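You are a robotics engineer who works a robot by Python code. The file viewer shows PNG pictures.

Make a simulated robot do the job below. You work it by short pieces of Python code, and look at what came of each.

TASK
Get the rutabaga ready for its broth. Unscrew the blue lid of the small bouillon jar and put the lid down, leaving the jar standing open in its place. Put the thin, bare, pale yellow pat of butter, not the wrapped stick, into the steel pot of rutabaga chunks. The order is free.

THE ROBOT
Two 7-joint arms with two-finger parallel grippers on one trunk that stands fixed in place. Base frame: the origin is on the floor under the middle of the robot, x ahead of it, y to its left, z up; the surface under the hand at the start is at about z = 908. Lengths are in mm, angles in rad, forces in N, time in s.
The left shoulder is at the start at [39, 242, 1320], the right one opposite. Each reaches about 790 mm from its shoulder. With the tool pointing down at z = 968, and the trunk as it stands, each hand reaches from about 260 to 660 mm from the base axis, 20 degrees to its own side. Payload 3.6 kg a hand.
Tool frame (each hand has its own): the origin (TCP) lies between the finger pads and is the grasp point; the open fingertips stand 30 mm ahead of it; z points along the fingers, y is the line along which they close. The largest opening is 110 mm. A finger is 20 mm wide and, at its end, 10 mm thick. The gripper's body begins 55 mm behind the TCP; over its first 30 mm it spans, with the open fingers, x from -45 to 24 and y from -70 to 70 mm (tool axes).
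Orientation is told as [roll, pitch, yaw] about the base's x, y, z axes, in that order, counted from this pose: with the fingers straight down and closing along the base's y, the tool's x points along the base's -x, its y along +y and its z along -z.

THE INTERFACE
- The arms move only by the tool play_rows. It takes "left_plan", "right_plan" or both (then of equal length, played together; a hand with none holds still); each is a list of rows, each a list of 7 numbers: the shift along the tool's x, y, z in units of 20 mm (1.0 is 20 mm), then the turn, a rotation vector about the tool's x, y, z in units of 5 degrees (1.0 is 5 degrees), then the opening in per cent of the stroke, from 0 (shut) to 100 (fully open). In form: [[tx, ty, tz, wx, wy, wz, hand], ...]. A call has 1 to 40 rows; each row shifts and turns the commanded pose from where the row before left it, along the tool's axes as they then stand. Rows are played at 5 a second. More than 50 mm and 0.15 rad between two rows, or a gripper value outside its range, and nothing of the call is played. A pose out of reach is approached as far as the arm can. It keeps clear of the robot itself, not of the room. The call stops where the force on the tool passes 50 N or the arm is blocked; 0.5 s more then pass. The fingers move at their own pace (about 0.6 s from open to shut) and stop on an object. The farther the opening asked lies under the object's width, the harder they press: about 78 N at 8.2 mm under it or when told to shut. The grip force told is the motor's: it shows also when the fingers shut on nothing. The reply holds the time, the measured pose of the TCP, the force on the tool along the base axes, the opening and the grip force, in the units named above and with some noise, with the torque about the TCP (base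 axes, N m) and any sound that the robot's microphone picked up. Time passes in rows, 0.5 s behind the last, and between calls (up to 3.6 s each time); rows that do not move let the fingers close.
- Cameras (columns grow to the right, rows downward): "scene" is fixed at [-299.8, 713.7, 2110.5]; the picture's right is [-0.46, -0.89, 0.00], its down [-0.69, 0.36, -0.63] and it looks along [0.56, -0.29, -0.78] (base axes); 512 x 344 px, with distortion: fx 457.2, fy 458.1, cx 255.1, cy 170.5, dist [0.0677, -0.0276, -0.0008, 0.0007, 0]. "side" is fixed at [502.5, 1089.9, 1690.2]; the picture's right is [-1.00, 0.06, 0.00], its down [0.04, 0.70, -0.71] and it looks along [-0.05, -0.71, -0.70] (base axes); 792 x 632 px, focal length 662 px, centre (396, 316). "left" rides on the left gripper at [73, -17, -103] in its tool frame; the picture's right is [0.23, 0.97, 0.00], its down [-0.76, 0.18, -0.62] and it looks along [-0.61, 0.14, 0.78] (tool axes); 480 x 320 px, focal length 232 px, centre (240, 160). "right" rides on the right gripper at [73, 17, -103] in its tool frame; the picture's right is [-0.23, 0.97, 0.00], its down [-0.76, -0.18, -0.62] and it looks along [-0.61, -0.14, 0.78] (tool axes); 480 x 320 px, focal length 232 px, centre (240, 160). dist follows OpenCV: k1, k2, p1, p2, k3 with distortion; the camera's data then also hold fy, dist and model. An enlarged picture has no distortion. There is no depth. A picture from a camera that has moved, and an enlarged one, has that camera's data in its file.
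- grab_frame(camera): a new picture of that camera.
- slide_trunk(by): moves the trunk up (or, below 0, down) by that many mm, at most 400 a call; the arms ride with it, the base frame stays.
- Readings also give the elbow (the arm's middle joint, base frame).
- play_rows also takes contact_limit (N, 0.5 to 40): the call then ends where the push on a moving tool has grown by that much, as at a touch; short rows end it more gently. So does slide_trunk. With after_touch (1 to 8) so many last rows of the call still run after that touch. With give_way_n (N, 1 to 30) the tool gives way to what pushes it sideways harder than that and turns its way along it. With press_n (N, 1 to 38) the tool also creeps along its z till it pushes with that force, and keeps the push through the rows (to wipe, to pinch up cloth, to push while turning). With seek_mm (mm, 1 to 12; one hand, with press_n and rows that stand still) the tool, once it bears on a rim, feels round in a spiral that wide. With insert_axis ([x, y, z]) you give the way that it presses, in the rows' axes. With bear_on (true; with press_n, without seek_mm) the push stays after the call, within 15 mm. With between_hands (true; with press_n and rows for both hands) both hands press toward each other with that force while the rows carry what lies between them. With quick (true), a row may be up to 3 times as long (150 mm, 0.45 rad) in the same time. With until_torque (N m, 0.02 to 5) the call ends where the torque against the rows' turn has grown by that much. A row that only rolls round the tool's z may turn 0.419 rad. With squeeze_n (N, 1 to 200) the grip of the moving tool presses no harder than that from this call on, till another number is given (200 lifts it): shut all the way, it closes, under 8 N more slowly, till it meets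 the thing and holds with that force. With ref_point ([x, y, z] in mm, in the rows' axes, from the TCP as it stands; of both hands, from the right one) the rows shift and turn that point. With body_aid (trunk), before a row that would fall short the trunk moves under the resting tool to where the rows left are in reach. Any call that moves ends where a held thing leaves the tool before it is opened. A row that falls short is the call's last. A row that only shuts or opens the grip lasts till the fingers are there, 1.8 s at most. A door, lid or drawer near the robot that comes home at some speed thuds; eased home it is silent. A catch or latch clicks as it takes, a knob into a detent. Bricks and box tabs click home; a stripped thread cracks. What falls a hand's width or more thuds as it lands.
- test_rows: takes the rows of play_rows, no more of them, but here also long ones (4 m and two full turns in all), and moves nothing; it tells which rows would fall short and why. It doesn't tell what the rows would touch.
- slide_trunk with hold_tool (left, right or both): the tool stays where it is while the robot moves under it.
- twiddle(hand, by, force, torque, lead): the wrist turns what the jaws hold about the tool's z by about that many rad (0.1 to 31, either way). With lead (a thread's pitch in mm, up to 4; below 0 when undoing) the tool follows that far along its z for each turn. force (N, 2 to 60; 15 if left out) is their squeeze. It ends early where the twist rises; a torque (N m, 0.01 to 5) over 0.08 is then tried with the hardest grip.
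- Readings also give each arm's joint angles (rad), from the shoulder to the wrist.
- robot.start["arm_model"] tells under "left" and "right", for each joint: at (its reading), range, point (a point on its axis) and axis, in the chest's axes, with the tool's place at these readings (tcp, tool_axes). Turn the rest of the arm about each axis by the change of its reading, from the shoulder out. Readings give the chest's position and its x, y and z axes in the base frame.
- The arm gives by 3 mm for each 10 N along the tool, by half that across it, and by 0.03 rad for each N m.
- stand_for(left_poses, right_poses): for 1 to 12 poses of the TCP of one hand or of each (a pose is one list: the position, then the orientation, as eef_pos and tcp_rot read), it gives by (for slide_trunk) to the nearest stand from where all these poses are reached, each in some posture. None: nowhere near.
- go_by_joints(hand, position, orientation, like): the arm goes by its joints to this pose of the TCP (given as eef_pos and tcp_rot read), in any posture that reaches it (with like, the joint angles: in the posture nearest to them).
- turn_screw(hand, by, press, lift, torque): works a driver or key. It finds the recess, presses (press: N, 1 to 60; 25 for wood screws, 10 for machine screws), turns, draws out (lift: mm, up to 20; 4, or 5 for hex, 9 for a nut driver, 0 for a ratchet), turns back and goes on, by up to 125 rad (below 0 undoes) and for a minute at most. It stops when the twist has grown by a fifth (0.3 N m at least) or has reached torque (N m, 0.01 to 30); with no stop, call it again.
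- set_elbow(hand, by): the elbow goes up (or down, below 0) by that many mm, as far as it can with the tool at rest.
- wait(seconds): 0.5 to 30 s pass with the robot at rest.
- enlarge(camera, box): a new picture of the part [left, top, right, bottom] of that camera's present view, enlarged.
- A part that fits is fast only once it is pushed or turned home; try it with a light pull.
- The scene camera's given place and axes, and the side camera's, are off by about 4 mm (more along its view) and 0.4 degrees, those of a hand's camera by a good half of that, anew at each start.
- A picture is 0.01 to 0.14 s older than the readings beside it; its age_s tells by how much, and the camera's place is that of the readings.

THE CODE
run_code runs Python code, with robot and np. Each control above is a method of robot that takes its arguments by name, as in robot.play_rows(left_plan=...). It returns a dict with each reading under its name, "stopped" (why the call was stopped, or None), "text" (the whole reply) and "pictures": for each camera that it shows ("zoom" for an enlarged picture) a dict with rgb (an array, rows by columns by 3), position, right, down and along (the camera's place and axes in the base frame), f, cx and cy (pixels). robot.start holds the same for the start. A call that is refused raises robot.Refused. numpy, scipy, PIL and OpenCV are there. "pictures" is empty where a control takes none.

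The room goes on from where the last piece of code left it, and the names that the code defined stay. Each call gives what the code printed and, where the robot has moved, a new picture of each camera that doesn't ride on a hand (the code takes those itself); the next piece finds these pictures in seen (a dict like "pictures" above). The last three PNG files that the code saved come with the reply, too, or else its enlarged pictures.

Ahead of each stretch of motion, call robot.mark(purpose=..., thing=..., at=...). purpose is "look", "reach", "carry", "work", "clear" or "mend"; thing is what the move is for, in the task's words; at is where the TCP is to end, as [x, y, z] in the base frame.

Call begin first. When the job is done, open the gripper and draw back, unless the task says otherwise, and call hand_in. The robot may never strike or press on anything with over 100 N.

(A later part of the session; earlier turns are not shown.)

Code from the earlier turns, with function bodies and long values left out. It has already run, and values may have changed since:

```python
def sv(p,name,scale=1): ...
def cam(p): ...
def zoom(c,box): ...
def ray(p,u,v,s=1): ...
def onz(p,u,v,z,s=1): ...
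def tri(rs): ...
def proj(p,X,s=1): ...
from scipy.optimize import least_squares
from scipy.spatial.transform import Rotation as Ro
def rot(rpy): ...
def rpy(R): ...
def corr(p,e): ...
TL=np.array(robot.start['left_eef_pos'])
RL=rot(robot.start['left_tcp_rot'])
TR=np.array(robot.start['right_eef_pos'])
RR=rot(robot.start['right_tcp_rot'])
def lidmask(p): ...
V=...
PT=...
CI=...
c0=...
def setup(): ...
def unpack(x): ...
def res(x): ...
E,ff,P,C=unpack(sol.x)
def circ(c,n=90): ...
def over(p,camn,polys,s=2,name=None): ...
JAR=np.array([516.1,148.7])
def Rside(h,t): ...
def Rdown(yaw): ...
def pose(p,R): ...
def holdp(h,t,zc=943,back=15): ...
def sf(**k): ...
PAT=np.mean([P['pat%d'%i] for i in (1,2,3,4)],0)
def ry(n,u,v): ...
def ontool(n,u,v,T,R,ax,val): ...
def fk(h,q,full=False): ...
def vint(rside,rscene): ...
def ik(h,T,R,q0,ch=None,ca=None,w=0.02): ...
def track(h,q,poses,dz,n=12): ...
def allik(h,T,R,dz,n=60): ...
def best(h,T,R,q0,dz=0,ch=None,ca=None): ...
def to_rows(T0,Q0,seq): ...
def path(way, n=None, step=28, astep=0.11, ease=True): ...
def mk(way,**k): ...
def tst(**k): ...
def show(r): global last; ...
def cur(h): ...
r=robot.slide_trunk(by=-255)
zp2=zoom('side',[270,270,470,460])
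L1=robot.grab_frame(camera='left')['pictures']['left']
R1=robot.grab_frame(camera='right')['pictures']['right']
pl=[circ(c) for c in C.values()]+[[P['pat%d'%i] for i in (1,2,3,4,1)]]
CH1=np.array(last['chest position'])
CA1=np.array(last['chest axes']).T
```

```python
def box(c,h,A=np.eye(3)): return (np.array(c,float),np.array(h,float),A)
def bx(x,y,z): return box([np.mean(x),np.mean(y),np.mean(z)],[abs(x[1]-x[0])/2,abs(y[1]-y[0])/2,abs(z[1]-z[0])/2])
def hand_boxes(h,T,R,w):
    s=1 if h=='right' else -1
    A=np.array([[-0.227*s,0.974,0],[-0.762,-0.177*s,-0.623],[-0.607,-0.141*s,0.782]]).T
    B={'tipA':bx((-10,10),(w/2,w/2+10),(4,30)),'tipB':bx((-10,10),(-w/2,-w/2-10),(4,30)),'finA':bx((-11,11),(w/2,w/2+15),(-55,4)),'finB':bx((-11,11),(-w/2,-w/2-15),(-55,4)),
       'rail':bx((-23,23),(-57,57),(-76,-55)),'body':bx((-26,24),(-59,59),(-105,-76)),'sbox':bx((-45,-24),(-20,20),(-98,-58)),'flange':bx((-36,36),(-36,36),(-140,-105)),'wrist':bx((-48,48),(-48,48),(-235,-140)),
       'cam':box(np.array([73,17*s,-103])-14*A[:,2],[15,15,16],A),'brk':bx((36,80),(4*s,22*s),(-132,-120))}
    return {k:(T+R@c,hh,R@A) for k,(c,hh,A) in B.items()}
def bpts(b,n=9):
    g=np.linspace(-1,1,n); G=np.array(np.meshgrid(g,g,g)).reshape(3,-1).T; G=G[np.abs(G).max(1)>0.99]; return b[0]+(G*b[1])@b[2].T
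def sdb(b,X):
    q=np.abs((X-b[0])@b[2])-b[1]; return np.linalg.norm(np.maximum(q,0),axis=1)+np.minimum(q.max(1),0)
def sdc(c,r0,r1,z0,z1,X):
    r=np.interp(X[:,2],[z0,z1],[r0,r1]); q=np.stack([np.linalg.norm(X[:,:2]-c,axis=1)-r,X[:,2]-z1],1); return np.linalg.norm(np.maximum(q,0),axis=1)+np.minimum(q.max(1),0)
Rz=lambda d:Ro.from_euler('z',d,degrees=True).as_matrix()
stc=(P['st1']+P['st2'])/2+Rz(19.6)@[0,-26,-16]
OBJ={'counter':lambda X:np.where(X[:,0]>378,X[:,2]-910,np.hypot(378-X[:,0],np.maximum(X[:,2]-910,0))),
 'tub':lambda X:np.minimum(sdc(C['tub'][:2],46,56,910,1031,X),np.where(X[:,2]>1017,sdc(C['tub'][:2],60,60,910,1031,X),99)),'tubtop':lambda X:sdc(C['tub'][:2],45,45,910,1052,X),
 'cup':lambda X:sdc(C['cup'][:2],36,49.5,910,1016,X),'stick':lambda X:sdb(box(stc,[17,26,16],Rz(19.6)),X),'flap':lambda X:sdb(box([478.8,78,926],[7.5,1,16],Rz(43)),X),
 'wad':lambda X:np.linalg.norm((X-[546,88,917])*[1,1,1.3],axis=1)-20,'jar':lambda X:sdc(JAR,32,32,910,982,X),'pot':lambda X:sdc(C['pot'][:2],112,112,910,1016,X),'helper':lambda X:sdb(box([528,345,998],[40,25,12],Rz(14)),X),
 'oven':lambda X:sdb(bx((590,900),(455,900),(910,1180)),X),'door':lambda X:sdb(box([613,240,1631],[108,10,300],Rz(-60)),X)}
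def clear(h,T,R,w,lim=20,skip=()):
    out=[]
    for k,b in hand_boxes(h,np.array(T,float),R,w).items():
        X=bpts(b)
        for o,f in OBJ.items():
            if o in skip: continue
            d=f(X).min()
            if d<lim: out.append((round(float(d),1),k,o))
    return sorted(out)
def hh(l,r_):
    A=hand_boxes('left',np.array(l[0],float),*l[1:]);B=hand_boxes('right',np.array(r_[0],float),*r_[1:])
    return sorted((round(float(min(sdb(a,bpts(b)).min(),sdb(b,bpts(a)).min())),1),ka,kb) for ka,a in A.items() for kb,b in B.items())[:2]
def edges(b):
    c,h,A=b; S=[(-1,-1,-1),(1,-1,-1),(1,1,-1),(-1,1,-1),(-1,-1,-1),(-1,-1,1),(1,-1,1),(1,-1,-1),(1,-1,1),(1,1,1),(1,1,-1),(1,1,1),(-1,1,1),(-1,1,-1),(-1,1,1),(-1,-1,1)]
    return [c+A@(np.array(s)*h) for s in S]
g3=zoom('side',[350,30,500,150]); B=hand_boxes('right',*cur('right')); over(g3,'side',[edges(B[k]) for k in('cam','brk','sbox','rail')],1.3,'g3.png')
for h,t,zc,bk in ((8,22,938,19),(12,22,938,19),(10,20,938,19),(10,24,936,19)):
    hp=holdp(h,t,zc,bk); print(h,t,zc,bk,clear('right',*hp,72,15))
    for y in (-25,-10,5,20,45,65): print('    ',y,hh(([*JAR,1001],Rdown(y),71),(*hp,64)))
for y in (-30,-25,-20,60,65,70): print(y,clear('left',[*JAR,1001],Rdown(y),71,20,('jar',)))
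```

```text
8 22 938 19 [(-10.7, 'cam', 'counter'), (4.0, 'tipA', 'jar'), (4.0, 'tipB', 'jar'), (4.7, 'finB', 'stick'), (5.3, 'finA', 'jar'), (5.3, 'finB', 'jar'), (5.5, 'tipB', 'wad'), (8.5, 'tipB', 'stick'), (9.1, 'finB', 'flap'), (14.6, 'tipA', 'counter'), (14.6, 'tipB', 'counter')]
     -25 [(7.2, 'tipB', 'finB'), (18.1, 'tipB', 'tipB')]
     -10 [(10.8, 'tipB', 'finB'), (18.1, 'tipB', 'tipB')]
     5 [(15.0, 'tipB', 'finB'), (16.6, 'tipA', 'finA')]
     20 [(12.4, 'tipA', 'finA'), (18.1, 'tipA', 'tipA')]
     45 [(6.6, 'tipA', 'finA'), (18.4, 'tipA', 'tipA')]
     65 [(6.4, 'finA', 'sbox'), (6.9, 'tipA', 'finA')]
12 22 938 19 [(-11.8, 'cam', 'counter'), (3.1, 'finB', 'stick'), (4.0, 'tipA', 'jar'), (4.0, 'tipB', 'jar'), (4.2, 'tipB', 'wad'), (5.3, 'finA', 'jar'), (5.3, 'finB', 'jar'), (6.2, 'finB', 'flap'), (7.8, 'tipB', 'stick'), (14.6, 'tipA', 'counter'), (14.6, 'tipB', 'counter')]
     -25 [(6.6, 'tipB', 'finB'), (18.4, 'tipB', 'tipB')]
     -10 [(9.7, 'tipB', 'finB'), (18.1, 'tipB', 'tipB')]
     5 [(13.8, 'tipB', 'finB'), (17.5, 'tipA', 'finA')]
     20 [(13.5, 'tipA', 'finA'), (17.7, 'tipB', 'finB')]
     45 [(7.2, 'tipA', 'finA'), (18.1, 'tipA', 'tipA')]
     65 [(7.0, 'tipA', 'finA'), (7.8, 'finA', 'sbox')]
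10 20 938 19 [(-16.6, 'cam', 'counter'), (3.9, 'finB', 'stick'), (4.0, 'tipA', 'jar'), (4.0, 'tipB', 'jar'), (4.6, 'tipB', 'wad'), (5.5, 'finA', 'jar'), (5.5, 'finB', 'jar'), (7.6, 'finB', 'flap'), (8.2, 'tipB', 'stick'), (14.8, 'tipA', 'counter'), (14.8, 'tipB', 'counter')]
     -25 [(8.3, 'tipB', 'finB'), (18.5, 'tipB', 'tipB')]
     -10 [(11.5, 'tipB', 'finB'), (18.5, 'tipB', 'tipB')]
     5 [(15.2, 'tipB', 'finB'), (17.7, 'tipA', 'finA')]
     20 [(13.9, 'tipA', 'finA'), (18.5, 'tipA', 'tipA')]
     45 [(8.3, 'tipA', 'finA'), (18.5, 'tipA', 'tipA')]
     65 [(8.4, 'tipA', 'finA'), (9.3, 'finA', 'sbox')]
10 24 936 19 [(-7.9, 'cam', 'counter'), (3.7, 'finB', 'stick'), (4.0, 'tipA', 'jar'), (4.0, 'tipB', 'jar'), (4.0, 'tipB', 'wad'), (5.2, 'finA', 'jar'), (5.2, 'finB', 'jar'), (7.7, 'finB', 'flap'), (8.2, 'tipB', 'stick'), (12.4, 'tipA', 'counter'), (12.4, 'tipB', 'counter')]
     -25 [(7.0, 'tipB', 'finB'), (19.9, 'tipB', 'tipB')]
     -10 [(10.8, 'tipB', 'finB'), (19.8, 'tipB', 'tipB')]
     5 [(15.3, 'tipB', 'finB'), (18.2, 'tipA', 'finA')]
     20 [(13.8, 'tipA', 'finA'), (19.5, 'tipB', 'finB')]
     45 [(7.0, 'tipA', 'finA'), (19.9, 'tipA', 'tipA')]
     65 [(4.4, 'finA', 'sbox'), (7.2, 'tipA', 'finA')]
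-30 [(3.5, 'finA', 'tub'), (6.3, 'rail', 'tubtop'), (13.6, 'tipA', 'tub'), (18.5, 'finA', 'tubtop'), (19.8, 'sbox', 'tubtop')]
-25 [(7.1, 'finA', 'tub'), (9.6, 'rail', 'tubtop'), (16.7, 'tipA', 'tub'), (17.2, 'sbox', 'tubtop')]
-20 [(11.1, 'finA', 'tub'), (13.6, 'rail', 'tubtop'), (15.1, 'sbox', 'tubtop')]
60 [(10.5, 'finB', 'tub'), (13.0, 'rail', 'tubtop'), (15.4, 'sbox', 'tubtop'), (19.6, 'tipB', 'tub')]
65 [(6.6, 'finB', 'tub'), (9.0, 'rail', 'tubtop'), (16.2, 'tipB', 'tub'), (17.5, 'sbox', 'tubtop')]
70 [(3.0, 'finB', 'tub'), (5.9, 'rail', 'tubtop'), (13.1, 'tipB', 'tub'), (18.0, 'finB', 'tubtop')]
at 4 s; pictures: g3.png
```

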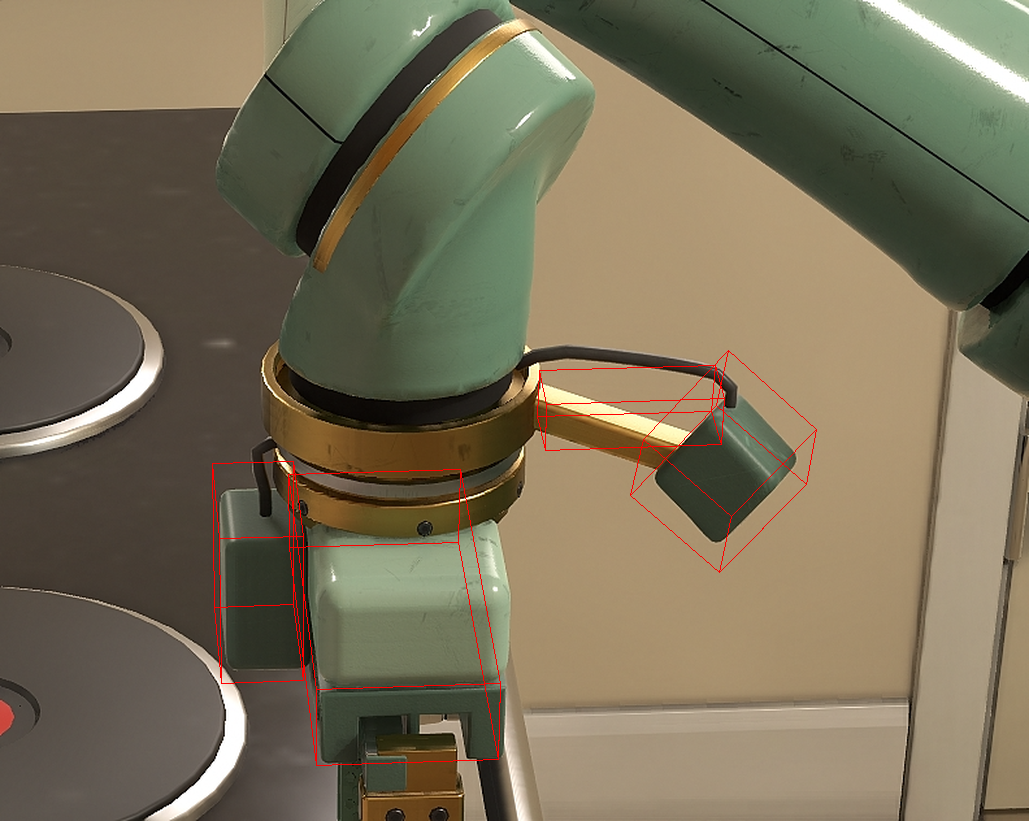

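```python
def Rs2(h,t,roll=180): return Rside(h,t)@Rz(roll)
def hold2(h,t,zc,back): return holdp(h,t,zc,back)[0],Rs2(h,t)
for h,t,zc,bk in ((8,22,936,19),(10,22,936,19),(10,24,934,19),(10,26,932,19)):
    hp=hold2(h,t,zc,bk); print(h,t,zc,bk,clear('right',*hp,72,15))
    for y in (-22,-5,10,25,45,62): print('    ',y,hh(([*JAR,1001],Rdown(y),71),(*hp,64)))
TR1,RR1,_=cur('right'); TL1,RL1,_=cur('left')
def rway(h,t,zc):
    pre=hold2(h,t,zc,85)[0]+[0,0,18]
    way=[(TR1,RR1,110)]
    for a in (0.25,0.5,0.75,1):
        T=TR1+(pre-TR1)*np.array([a,a**1.3,a**2.5])+np.array([0,0,15])*np.sin(np.pi*a)
        way.append((T,Rs2(h*a,90-(90-t-5)*a,180*a),110-34*a))
    return way
for h,t,zc in ((8,22,936),(10,22,936),(10,24,934)):
    way=rway(h,t,zc); seq=path(way,n=32); seq2=path([way[-1],(*hold2(h,t,zc,19),73)],n=8)
    rows=to_rows(TR1,RR1,seq+seq2); print(h,t,way[-1][0],'max turn',np.radians(5*np.linalg.norm(np.array(rows)[:,3:6],axis=1)).max(),tst(right_plan=rows))
for s in seq+seq2: print(s[0].round(),clear('right',*s,25)[:3])
```

```text
8 22 936 19 [(4.0, 'tipA', 'jar'), (4.0, 'tipB', 'jar'), (4.5, 'finA', 'stick'), (4.6, 'tipA', 'wad'), (5.3, 'finA', 'jar'), (5.3, 'finB', 'jar'), (8.5, 'tipA', 'stick'), (9.1, 'finA', 'flap'), (12.6, 'tipA', 'counter'), (12.6, 'tipB', 'counter'), (13.1, 'sbox', 'counter')]
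     -22 [(9.7, 'tipB', 'finA'), (20.1, 'tipB', 'tipA')]
     -5 [(7.8, 'cam', 'cam'), (14.0, 'tipB', 'finA')]
     10 [(7.8, 'cam', 'cam'), (17.1, 'tipA', 'finB')]
     25 [(12.9, 'tipA', 'finB'), (13.7, 'cam', 'cam')]
     45 [(8.4, 'tipA', 'finB'), (20.4, 'tipA', 'tipB')]
     62 [(8.8, 'tipA', 'finB'), (17.3, 'tipA', 'rail')]
10 22 936 19 [(3.7, 'finA', 'stick'), (3.8, 'tipA', 'wad'), (4.0, 'tipA', 'jar'), (4.0, 'tipB', 'jar'), (5.3, 'finA', 'jar'), (5.3, 'finB', 'jar'), (7.5, 'finA', 'flap'), (8.2, 'tipA', 'stick'), (12.6, 'tipA', 'counter'), (12.6, 'tipB', 'counter'), (13.1, 'sbox', 'counter')]
     -22 [(9.2, 'tipB', 'finA'), (20.1, 'tipB', 'tipA')]
     -5 [(7.8, 'cam', 'cam'), (13.4, 'tipB', 'finA')]
     10 [(7.8, 'cam', 'cam'), (17.7, 'tipA', 'finB')]
     25 [(12.6, 'cam', 'cam'), (13.4, 'tipA', 'finB')]
     45 [(8.6, 'tipA', 'finB'), (20.2, 'tipA', 'tipB')]
     62 [(8.8, 'tipA', 'finB'), (18.0, 'finA', 'rail')]
10 24 934 19 [(3.4, 'tipA', 'wad'), (3.6, 'finA', 'stick'), (4.0, 'tipA', 'jar'), (4.0, 'tipB', 'jar'), (5.2, 'finA', 'jar'), (5.2, 'finB', 'jar'), (7.5, 'finA', 'flap'), (8.2, 'tipA', 'stick'), (10.4, 'tipA', 'counter'), (10.4, 'tipB', 'counter'), (14.2, 'sbox', 'counter')]
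     -22 [(9.5, 'tipB', 'finA'), (19.8, 'rail', 'cam')]
     -5 [(8.2, 'cam', 'cam'), (14.1, 'tipB', 'finA')]
     10 [(8.0, 'cam', 'cam'), (18.7, 'tipA', 'finB')]
     25 [(10.4, 'cam', 'cam'), (14.1, 'tipA', 'finB')]
     45 [(8.9, 'tipA', 'finB'), (21.9, 'tipA', 'tipB')]
     62 [(9.1, 'tipA', 'finB'), (16.3, 'tipA', 'rail')]
10 26 932 19 [(3.0, 'tipA', 'wad'), (3.4, 'finA', 'stick'), (4.0, 'tipA', 'jar'), (4.0, 'tipB', 'jar'), (5.0, 'finA', 'jar'), (5.0, 'finB', 'jar'), (7.4, 'finA', 'flap'), (8.2, 'tipA', 'counter'), (8.2, 'tipA', 'stick'), (8.2, 'tipB', 'counter')]
     -22 [(9.8, 'tipB', 'finA'), (15.7, 'rail', 'cam')]
     -5 [(9.7, 'cam', 'cam'), (14.7, 'tipB', 'finA')]
     10 [(9.7, 'cam', 'cam'), (19.7, 'tipA', 'finB')]
     25 [(10.7, 'cam', 'cam'), (14.7, 'tipA', 'finB')]
     45 [(9.0, 'tipA', 'finB'), (22.0, 'finA', 'rail')]
     62 [(9.2, 'tipA', 'finB'), (14.5, 'tipA', 'rail')]
8 22 [438.06 137.73 985.84] max turn 0.12558549782221298 every row is in reach
10 22 [438.49 135.01 985.84] max turn 0.1245577296120782 every row is in reach
10 24 [439.63 135.22 986.57] max turn 0.12404433141243228 every row is in reach
[ 412.   14. 1048.] []
[ 412.   14. 1049.] []
[ 413.   15. 1050.] []
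[ 413.   17. 1051.] []
[ 414.   19. 1053.] []
[ 415.   21. 1054.] []
[ 416.   25. 1055.] []
[ 417.   28. 1056.] []
[ 418.   32. 1057.] []
[ 419.   35. 1057.] []
[ 420.   39. 1057.] []
[ 421.   44. 1056.] []
[ 423.   49. 1055.] []
[ 424.   53. 1055.] []
[ 425.   58. 1053.] []
[ 426.   63. 1052.] []
[ 427.   68. 1050.] []
[ 428.   74. 1048.] []
[ 429.   79. 1044.] []
[ 430.   84. 1040.] []
[ 431.   90. 1035.] []
[ 432.   95. 1030.] []
[ 433.  101. 1026.] []
[ 434.  107. 1020.] []
[ 436.  113. 1014.] []
[ 437.  118. 1007.] []
[ 438.  123. 1001.] []
[438. 128. 996.] []
[439. 131. 992.] []
[439. 133. 989.] []
[440. 135. 987.] []
[440. 135. 987.] []
[443. 136. 984.] [(23.8, 'tipA', 'flap'), (24.5, 'tipA', 'stick')]
[451. 137. 978.] [(16.9, 'tipA', 'flap'), (18.1, 'tipA', 'stick'), (19.6, 'tipA', 'jar')]
[460. 139. 971.] [(12.6, 'tipA', 'stick'), (13.4, 'tipA', 'jar'), (13.4, 'tipB', 'jar')]
[469. 140. 964.] [(8.6, 'tipA', 'jar'), (8.6, 'tipB', 'jar'), (9.2, 'tipA', 'stick')]
[479. 142. 957.] [(5.6, 'tipA', 'jar'), (5.6, 'tipB', 'jar'), (7.3, 'tipA', 'stick')]
[488. 144. 950.] [(4.8, 'tipA', 'jar'), (4.8, 'tipB', 'jar'), (5.3, 'finA', 'stick')]
[496. 145. 944.] [(3.6, 'finA', 'stick'), (4.6, 'tipA', 'jar'), (4.6, 'tipB', 'jar')]
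[499. 146. 942.] [(3.0, 'tipA', 'wad'), (3.1, 'finA', 'stick'), (4.5, 'tipA', 'jar')]
at 4 s; pictures: scene, side
```

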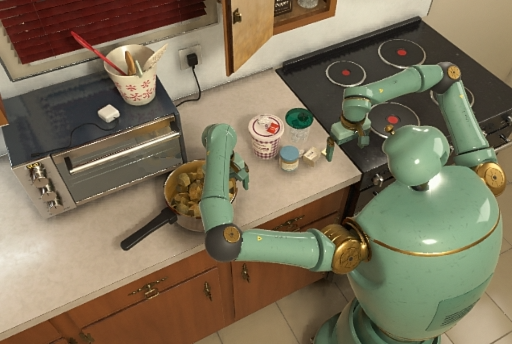

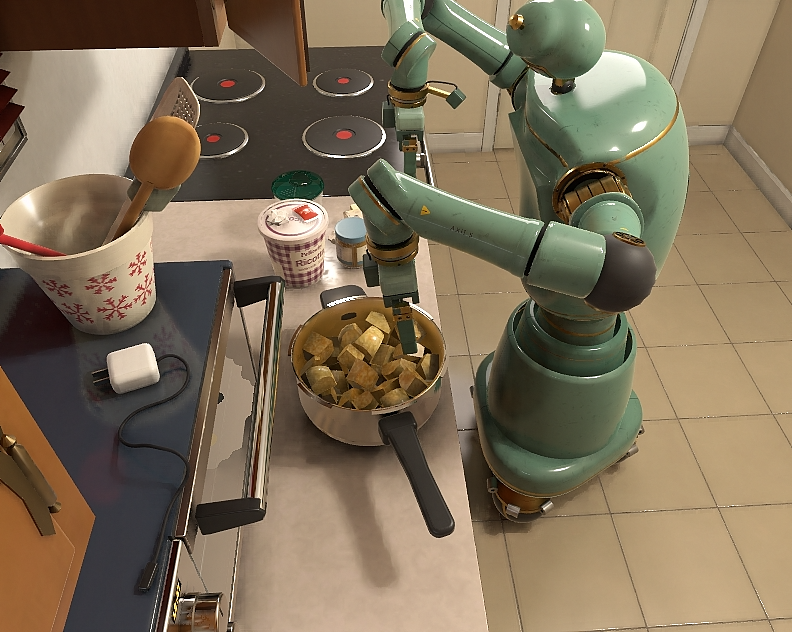

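```python
H,TI,ZC=7,22,936
wayR=rway(H,TI,ZC); seqR=path(wayR,n=30)
wayL=[(TL1,RL1,110),(TL1+[2,-3,32],RL1,110),(np.array([465,355,1075.]),rot([0,0.06,-0.15]),92),(np.array([498,275,1078.]),Rdown(-20),76)]
seqL=path(wayL,n=30)
rowsR=to_rows(TR1,RR1,seqR); rowsL=to_rows(TL1,RL1,seqL)
print(np.radians(5*np.linalg.norm(np.array(rowsR)[:,3:6],axis=1)).max())
print(tst(left_plan=rowsL,right_plan=rowsR))
print(tst(right_plan=to_rows(TR1,RR1,seqR+path([wayR[-1],(*hold2(H,TI,ZC,19),73)],n=8))))
for a,b in list(zip(seqL,seqR))[::2]+[(seqL[-1],seqR[-1])]: print(a[0].round(),clear('left',*a,30,('pot',))[:2],hh(a,b)[0])
```

```text
0.13450826370093197
left hand would fall short: row 3, 4, 5, 6, 8 (row 3: joint 1, 5 at its end (1 is at the shoulder); short by 5.0 mm and 0.0 rad; another posture of the arm reaches the last pose; with body_aid the robot looks for a place from which the rows are in reach)
every row is in reach
[ 444.  408. 1035.] [] (254.8, 'finB', 'finA')
[ 444.  408. 1041.] [] (253.5, 'finB', 'finA')
[ 444.  408. 1053.] [] (248.9, 'finB', 'finA')
[ 445.  406. 1065.] [] (245.1, 'finB', 'finA')
[ 448.  400. 1069.] [] (228.0, 'finB', 'cam')
[ 453.  387. 1072.] [] (200.3, 'finB', 'cam')
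[ 459.  371. 1074.] [] (170.5, 'body', 'cam')
[ 465.  355. 1075.] [] (145.6, 'body', 'cam')
[ 470.  342. 1076.] [] (132.9, 'body', 'cam')
[ 476.  328. 1077.] [(26.9, 'wrist', 'door')] (119.8, 'body', 'cam')
[ 481.  315. 1077.] [(22.9, 'wrist', 'door')] (110.9, 'body', 'cam')
[ 487.  302. 1078.] [(19.9, 'wrist', 'door')] (110.8, 'tipB', 'finB')
[ 492.  289. 1078.] [(18.7, 'wrist', 'door')] (89.9, 'tipB', 'finB')
[ 496.  280. 1078.] [(18.5, 'wrist', 'door')] (79.3, 'tipB', 'finB')
[ 498.  276. 1078.] [(18.5, 'wrist', 'door')] (75.4, 'tipB', 'finB')
[ 498.  275. 1078.] [(18.5, 'wrist', 'door')] (75.0, 'tipB', 'finB')
at 4 s; pictures: scene, side
```

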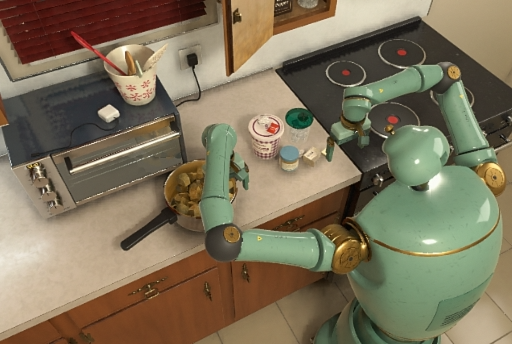

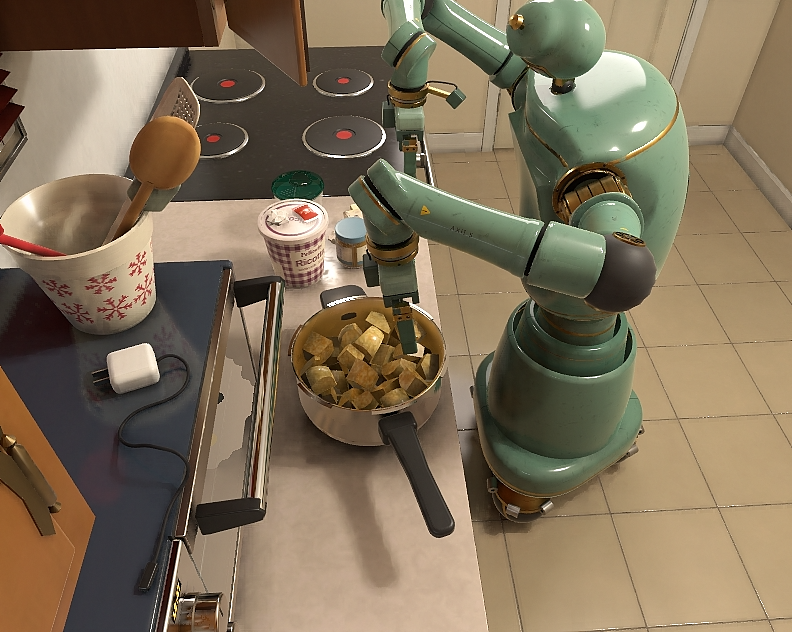

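```python
wayL=[(TL1,RL1,110),(TL1+[3,-3,26],rot([0,0.0,-0.02]),110),(np.array([458,355,1064.]),rot([0,-0.02,-0.15]),92),(np.array([488,275,1060.]),Rdown(-20),76)]
seqL=path(wayL,n=30); rowsL=to_rows(TL1,RL1,seqL)
print(tst(left_plan=rowsL,right_plan=rowsR))
def rim(X): return np.hypot(np.linalg.norm(X[:,:2]-C['pot'][:2],axis=1)-106,np.maximum(X[:,2]-1016,0))
OBJ['rim']=rim
for a,b in list(zip(seqL,seqR))[::2]+[(seqL[-1],seqR[-1])]: print(a[0].round(),clear('left',*a,40,('pot',))[:2],hh(a,b)[0])
```

```text
every row is in reach
[ 444.  408. 1035.] [(20.3, 'tipB', 'rim'), (23.4, 'finB', 'rim')] (254.8, 'finB', 'finA')
[ 444.  408. 1040.] [(20.5, 'tipB', 'rim'), (26.6, 'finB', 'rim')] (253.5, 'finB', 'finA')
[ 444.  408. 1049.] [(20.9, 'tipB', 'rim'), (33.2, 'tipB', 'helper')] (249.1, 'finB', 'finA')
[ 446.  406. 1058.] [(24.5, 'tipB', 'rim'), (35.1, 'tipB', 'helper')] (245.6, 'finB', 'finA')
[ 448.  402. 1061.] [(28.0, 'tipB', 'rim'), (36.2, 'tipB', 'helper')] (227.9, 'finB', 'cam')
[ 450.  390. 1063.] [(37.0, 'tipB', 'rim'), (38.3, 'tipB', 'helper')] (199.5, 'body', 'cam')
[ 454.  372. 1064.] [] (168.7, 'body', 'cam')
[ 458.  356. 1064.] [(31.4, 'tipA', 'rim')] (143.3, 'body', 'cam')
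[ 462.  342. 1064.] [(23.3, 'tipA', 'rim'), (34.5, 'tipA', 'helper')] (128.1, 'body', 'cam')
[ 466.  328. 1064.] [(17.9, 'tipA', 'rim'), (25.3, 'tipA', 'helper')] (114.8, 'body', 'cam')
[ 471.  315. 1063.] [(17.2, 'tipA', 'rim'), (23.4, 'tipA', 'helper')] (105.8, 'body', 'cam')
[ 476.  302. 1063.] [(21.1, 'tipA', 'rim'), (22.6, 'tipA', 'helper')] (101.2, 'tipB', 'finB')
[ 482.  289. 1062.] [(21.6, 'tipA', 'helper'), (30.6, 'tipA', 'rim')] (77.6, 'tipB', 'finB')
[ 486.  280. 1061.] [(20.6, 'tipA', 'helper'), (37.6, 'wrist', 'door')] (64.6, 'tipB', 'finB')
[ 488.  276. 1060.] [(20.1, 'tipA', 'helper'), (38.2, 'wrist', 'door')] (59.3, 'tipB', 'finB')
[ 488.  275. 1060.] [(20.0, 'tipA', 'helper'), (38.3, 'wrist', 'door')] (58.7, 'tipB', 'finB')
at 4 s; pictures: scene, side
```

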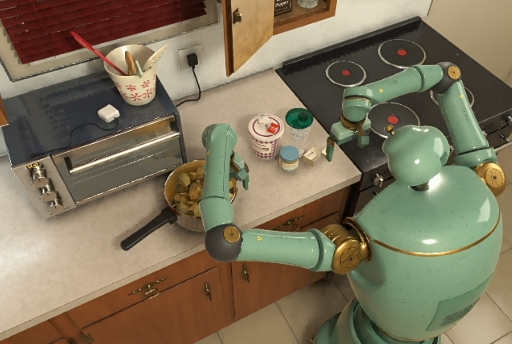

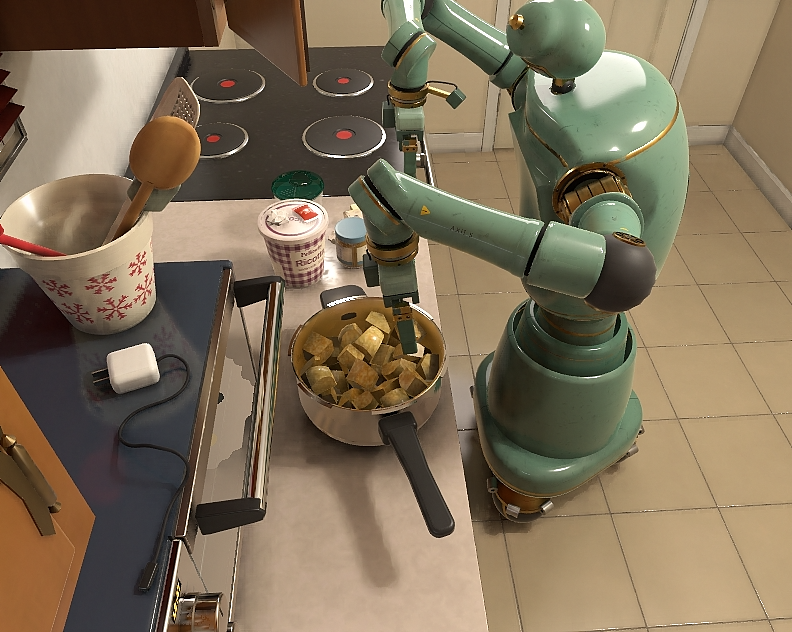

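```python
robot.mark(purpose='reach',thing='small bouillon jar',at=[float(a) for a in hold2(H,TI,ZC,19)[0]])
r=robot.play_rows(left_plan=rowsL,right_plan=rowsR); show(r)
print('aim R',seqR[-1][0],np.degrees(rpy(seqR[-1][1])),'aim L',seqL[-1][0])
def grab(c): return robot.grab_frame(camera=c)['pictures'][c]
L2=grab('left'); R2=grab('right')
pls=[circ(C['lid']),circ(C['jarb']),circ(C['tub']),[P['st2'],P['st1'],P['st3']],[P['pat%d'%i] for i in (1,2,3,4,1)]]
over(L2,'left',pls,2,'l.png'); over(R2,'right',pls,2,'r.png')
```

```text
stopped: None t 10.8
  left [ 488.3  276.  1060.9] [  0.     0.   -19.94] F [ 0.2 -0.5 -0.1] M [0.01 0.01 0.03] w 77.1 g 0.1 q [ 2.57  0.92 -1.9   1.81  2.78 -2.14  1.25] el [ 281.6  471.9 1191.1]
  right [436.  138.5 984.7] [  -0.23   63.25 -173.26] F [-0.2  0.   0.4] M [ 0.02 -0.02  0.  ] w 77.0 g 0.1 q [ 2.5  -0.34 -1.84  1.93 -2.68  1.88  1.66] el [ 347.4 -113.2 1225.2]
  chest [100.0, 0.6, 1064.5] [0.961, -0.0001, -0.2766]
   ["left joints allow a turn about the tool's z of: [4.538, -2.094]", "right joints allow a turn about the tool's z of: [1.396, -4.887]"]
aim R [437.88 139.1  985.84] [   0.   63. -173.] aim L [ 488.  275. 1060.]
at 11 s; pictures: scene, side, l.png, r.png
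```

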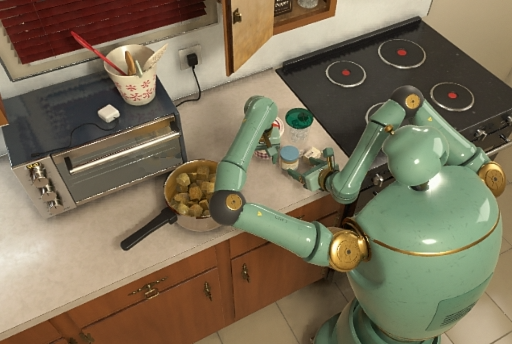

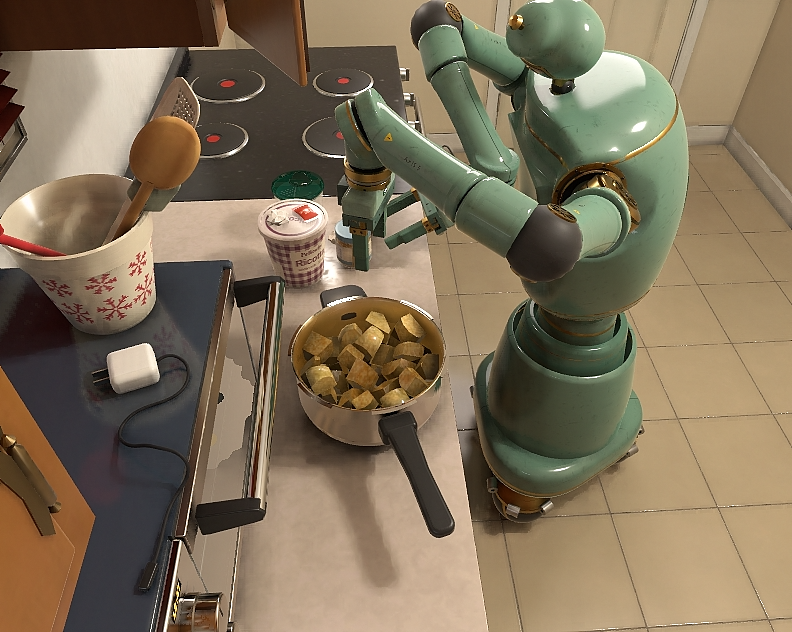

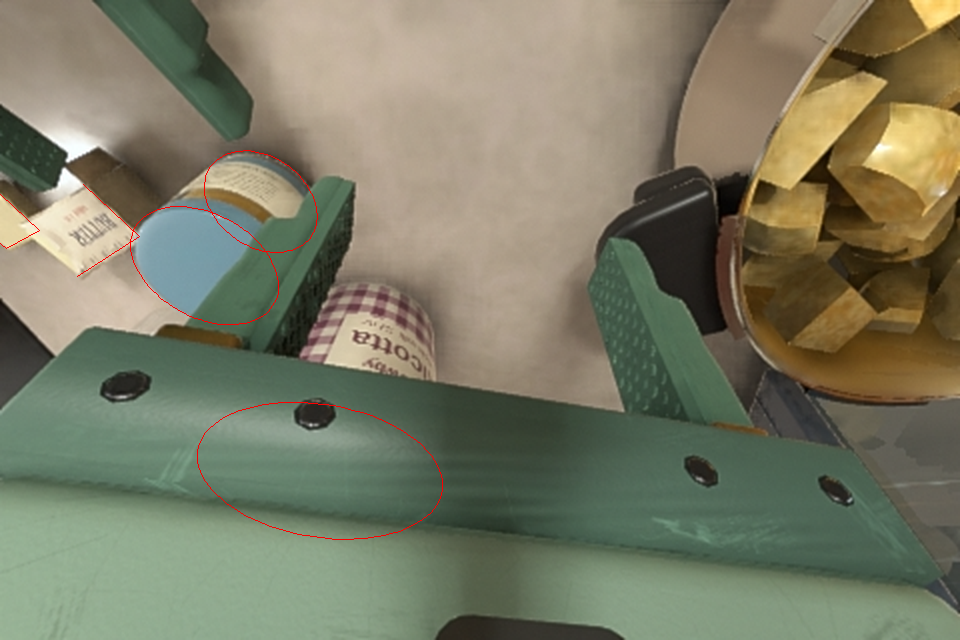

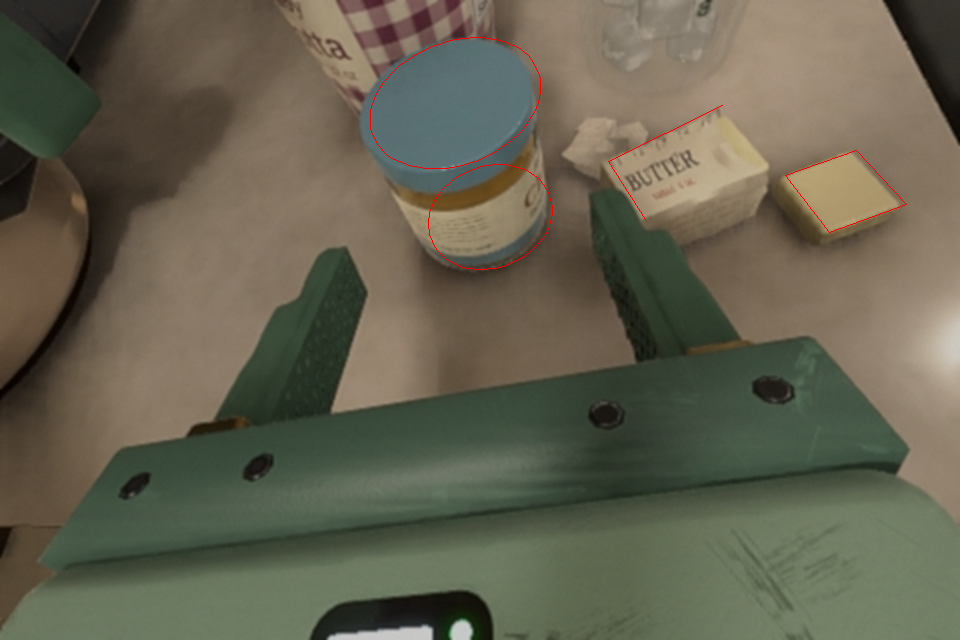

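```python
r2a=zoom('right',[145,10,340,140]); sv(r2a,'a.png',2)
r2b=zoom('right',[280,30,460,150]); sv(r2b,'b.png',2)
l2a=zoom('left',[20,60,185,170]); sv(l2a,'c.png',2)
print(r2a['position'],r2b['position'],R2['position'],l2a['position'],L2['position'])
```

```text
[ 378.8  115.4 1094.9] [ 378.8  115.4 1094.9] [ 378.8  115.4 1094.9] [ 412.4  284.6 1162.5] [ 412.4  284.6 1162.5]
at 11 s; pictures: a.png, b.png, c.png
```

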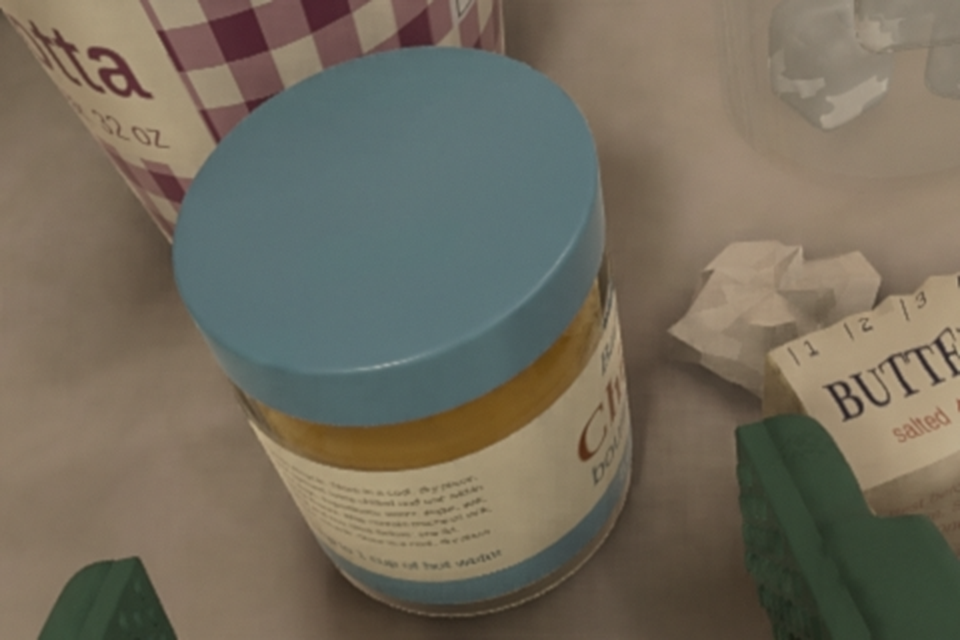

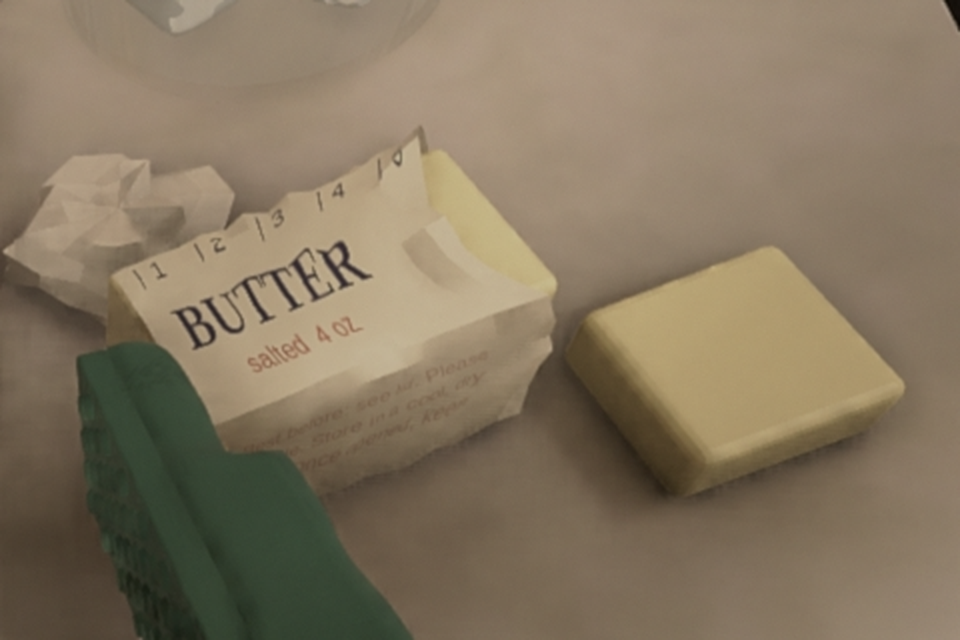

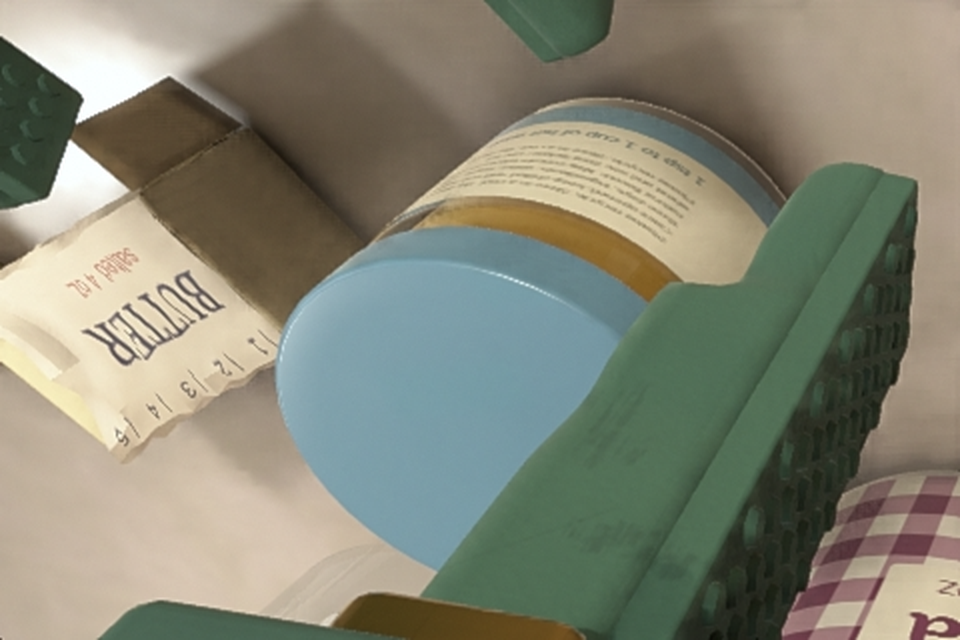

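```python
V.update(r2a=(r2a,2,'right'),r2b=(r2b,2,'right'),l2a=(l2a,2,'left'),R1=(R1,2,'right'))
PT['pat1']+=[('r2b',908,385),('R1',458,293)]; PT['pat2']+=[('r2b',708,460),('R1',503,272)]; PT['pat3']+=[('r2b',583,313),('R1',526,307)]; PT['pat4']+=[('r2b',775,243),('R1',485,326)]
PT['st1']+=[('r2b',111,273)]; PT['st2']+=[('l2a',139,193)]; PT['st3']+=[('r2b',421,125),('l2a',125,464),('R1',573,349)]; PT['flapb']+=[('l2a',169,76),('R1',607,228)]
CI['lid']+=[('r2a',[(174,250),(200,170),(290,86),(430,46),(530,66),(590,135)]),('l2a',[(276,370),(300,450),(350,512),(420,560)])]
CI['jarb']+=[('r2a',[(440,616),(360,592),(540,593),(612,530)]),('l2a',[(610,96),(700,118),(770,175)])]
CI['lidb']=[('r2a',[(350,425),(270,410),(480,397),(560,338)]),('l2a',[(460,225),(560,247),(630,287)]),('zs',[(316,411)]),('z2',[(502,378)])]; c0['lidb']=[516,149,970,31.5]
CI['tub'][2]=('z1',CI['tub'][2][1][:3])
res0=res
def res2(x):
    _,_,P_,C_=unpack(x); return np.r_[res0(x),(C_['lidb'][[0,1,3]]-C_['lid'][[0,1,3]])/0.15,(C_['jarb'][:2]-C_['lid'][:2])/0.3]
sol=least_squares(res2,setup(),loss='soft_l1'); E,ff,P,C=unpack(sol.x)
print(np.sqrt(np.mean(sol.fun**2)),np.abs(sol.fun).max()); print(E,ff)
for k in P:
    if not k.startswith('ch'): print(k,P[k],tri([ray(corr(V[n][0],E[V[n][2]]),u,v,V[n][1]) for n,u,v in PT[k]])[1])
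for k in C: print(k,C[k])
for k in ('lid','jarb'):
    for n,l in CI[k]:
        Wn=corr(V[n][0],E[V[n][2]]); print('   ',k,n,np.array([np.linalg.norm(onz(Wn,u,v,C[k][2],V[n][1])[:2]-C[k][:2])-C[k][3] for u,v in l]))
W={n:corr(v[0],E[v[2]]) for n,v in V.items()}
print('wad tip',tri([ry('r2a',668,330),ry('zr',538,357),ry('R1',667,318)]),'wad top',tri([ry('r2b',120,208),ry('zr',477,387)]))
print('pat bottom',tri([ry('r2b',678,500),(np.array([*P['pat2'][:2],0]),np.array([0,0,1.]))]),'stick bottom',tri([ry('l2a',248,126),(np.array([*P['st2'][:2],0]),np.array([0,0,1.]))]))
```

```text
0.6406520520388499 3.5132525572548334
{'left': array([ 1.12,  1.25,  3.37, -0.19,  0.1 ,  0.  ]), 'right': array([ 2.38, -0.35, -3.53, -0.14,  0.31,  0.11]), 'scene': array([ 0.87, -0.03, -0.05, -0.15,  0.52,  0.23]), 'side': array([ 0.44,  0.95, -2.98, -0.27,  0.16, -0.1 ])} [ 9.62 56.35 30.95 65.04]
pat1 [493.07 -16.08 920.68] [0.8, 0.6, 0.5, 0.5, 0.5, 0.9]
pat2 [483.21  13.45 921.77] [0.5, 0.7, 1.2, 0.8, 0.9, 0.4]
pat3 [512.46  22.5  921.4 ] [0.9, 0.5, 0.7, 0.0, 0.6]
pat4 [521.44  -6.36 921.42] [0.6, 0.4, 0.2, 0.3, 0.3, 0.1]
st1 [513.69  94.96 942.75] [0.1, 0.2, 0.4, 0.2]
st2 [483.94  84.04 942.22] [0.2, 0.4, 0.3, 0.5]
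st3 [533.46  47.47 943.3 ] [2.2, 0.4, 0.9, 0.4, 0.9, 2.1]
flapb [473.8   75.55 911.58] [0.2, 0.5, 0.8, 0.4, 0.3, 0.6]
lid [515.92 150.57 982.84  31.31]
jarb [515.91 150.56 914.94  31.04]
tub [ 613.83  185.23 1030.21   59.43]
cup [ 612.58   57.89 1014.24   48.44]
pot [ 497.95  471.8  1015.64  107.12]
lidb [515.92 150.56 971.24  31.31]
    lid zr [ 0.39 -0.07 -0.65  0.31  1.6   0.09 -0.  ]
    lid zl [ 0.29 -0.15 -1.55 -0.05  0.55  0.5 ]
    lid zs [0.19 0.13 0.03 0.24]
    lid z2 [ 0.09  0.1  -0.85 -1.9 ]
    lid r2a [ 0.61  0.31  0.19 -0.29 -0.43 -0.48]
    lid l2a [-0.35 -0.27  0.   -0.09]
    jarb zr [0.27 0.05 0.35]
    jarb zl [-0.44  0.24 -0.01]
    jarb zs [-0.19 -0.38 -0.78]
    jarb z2 [ 0.81 -0.38  0.33]
    jarb r2a [ 0.42  1.49 -0.26  0.  ]
    jarb l2a [-0.75 -0.1  -0.25]
wad tip (array([545.4, 110.3, 916.3]), [0.5, 0.5, 0.8]) wad top (array([547.9,  90.4, 920.7]), [0.6, 0.6])
pat bottom (array([482.9,  13.1, 912.2]), [0.5, 0.5]) stick bottom (array([484.2,  84.1, 911.4]), [0.3, 0.3])
at 11 s; pictures: none, as the robot has not moved
```

```python
JAR=np.array([515.9,150.9]); stc=(P['st1']+P['st2'])/2+Rz(19.6)@[0,-26,-16]
OBJ['wad']=lambda X:np.linalg.norm((X-[547,90,916])*[1,1,1.6],axis=1)-20
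OBJ['flap']=lambda X:sdb(box([478.8,80,927],[7.5,1,16],Rz(43)),X)
cR=cur('right'); cL=cur('left')
HP=hold2(H,TI,ZC,18)
seqR=path([cR,(hold2(H,TI,ZC,45)[0]+[0,0,5],Rs2(H,TI+1),73),(*HP,73)],n=12)
seqL=path([cL,(np.array([505,200,1058.]),Rdown(-21),77),(np.array([*JAR,1035]),Rdown(-22),73)],n=12)
for a,b in zip(seqL,seqR): print(a[0].round(),clear('left',*a,20,('pot',))[:1],clear('right',*b,8)[:3],hh(a,b)[0])
rowsR=to_rows(*cR[:2],seqR); rowsL=to_rows(*cL[:2],seqL)
t=tst(left_plan=rowsL,right_plan=rowsR); print(t)
okL=min([c[0] for a in seqL for c in clear('left',*a,50,('pot',))])
if t.startswith('every') and okL>5:
    r=robot.play_rows(left_plan=rowsL,right_plan=rowsR); show(r); print('aim',HP[0],np.degrees(rpy(HP[1])))
    L3=grab('left'); R3=grab('right')
    pls=[circ(C['lid']),circ(C['lidb']),circ(C['tub']),[P['st2'],P['st1'],P['st3']]]
    over(L3,'left',pls,2,'l.png'); over(R3,'right',pls,2,'r.png')
```

```text
[ 489.  273. 1061.] [] [] (59.4, 'tipB', 'finB')
[ 491.  264. 1061.] [] [] (55.1, 'tipB', 'finB')
[ 494.  251. 1061.] [] [] (51.5, 'tipB', 'finB')
[ 497.  237. 1060.] [] [] (51.6, 'tipB', 'finB')
[ 500.  224. 1060.] [] [] (53.0, 'tipB', 'finB')
[ 503.  211. 1059.] [] [] (55.9, 'tipB', 'finB')
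[ 506.  198. 1058.] [] [(6.2, 'tipA', 'jar'), (6.2, 'tipB', 'jar')] (54.9, 'tipB', 'rail')
[ 508.  185. 1054.] [] [(4.7, 'tipA', 'jar'), (4.9, 'tipB', 'jar')] (49.2, 'finB', 'cam')
[ 511.  173. 1049.] [] [(4.4, 'tipA', 'jar'), (4.7, 'tipB', 'jar')] (45.3, 'finB', 'cam')
[ 514.  161. 1042.] [(14.9, 'finA', 'tub')] [(4.4, 'tipA', 'jar'), (4.6, 'tipB', 'jar'), (6.3, 'finA', 'stick')] (39.9, 'tipB', 'rail')
[ 515.  153. 1037.] [(10.1, 'finA', 'tub')] [(4.5, 'tipA', 'jar'), (4.5, 'tipB', 'jar'), (5.0, 'finA', 'stick')] (35.8, 'tipB', 'rail')
[ 516.  151. 1035.] [(9.1, 'finA', 'tub')] [(4.5, 'tipA', 'jar'), (4.5, 'tipB', 'jar'), (4.6, 'finA', 'stick')] (34.4, 'tipB', 'rail')
every row is in reach
stopped: None t 13.5
  left [ 514.7  149.7 1034.8] [ -0.17   0.17 -22.23] F [0.1 0.4 0.5] M [ 0.02  0.01 -0.01] w 73.9 g 0.0 q [ 2.44  0.58 -1.83  1.7   2.69 -1.94  1.31] el [ 353.4  389.6 1209.2]
  right [500.4 149.2 944.4] [  -0.06   67.61 -173.21] F [ 0.1 -0.2  0.4] M [ 0.   -0.03  0.02] w 73.9 g 0.1 q [ 2.36 -0.38 -2.03  1.77 -2.82  1.76  1.71] el [ 369.2  -99.1 1187.1]
  chest [100.1, 0.6, 1064.5] [0.961, 0.0, -0.2767]
   ["left joints allow a turn about the tool's z of: [4.887, -2.094]", "right joints allow a turn about the tool's z of: [1.222, -4.712]"]
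aim [499.34 148.87 942.74] [   0.   68. -173.]
at 14 s; pictures: scene, side, l.png, r.png
```

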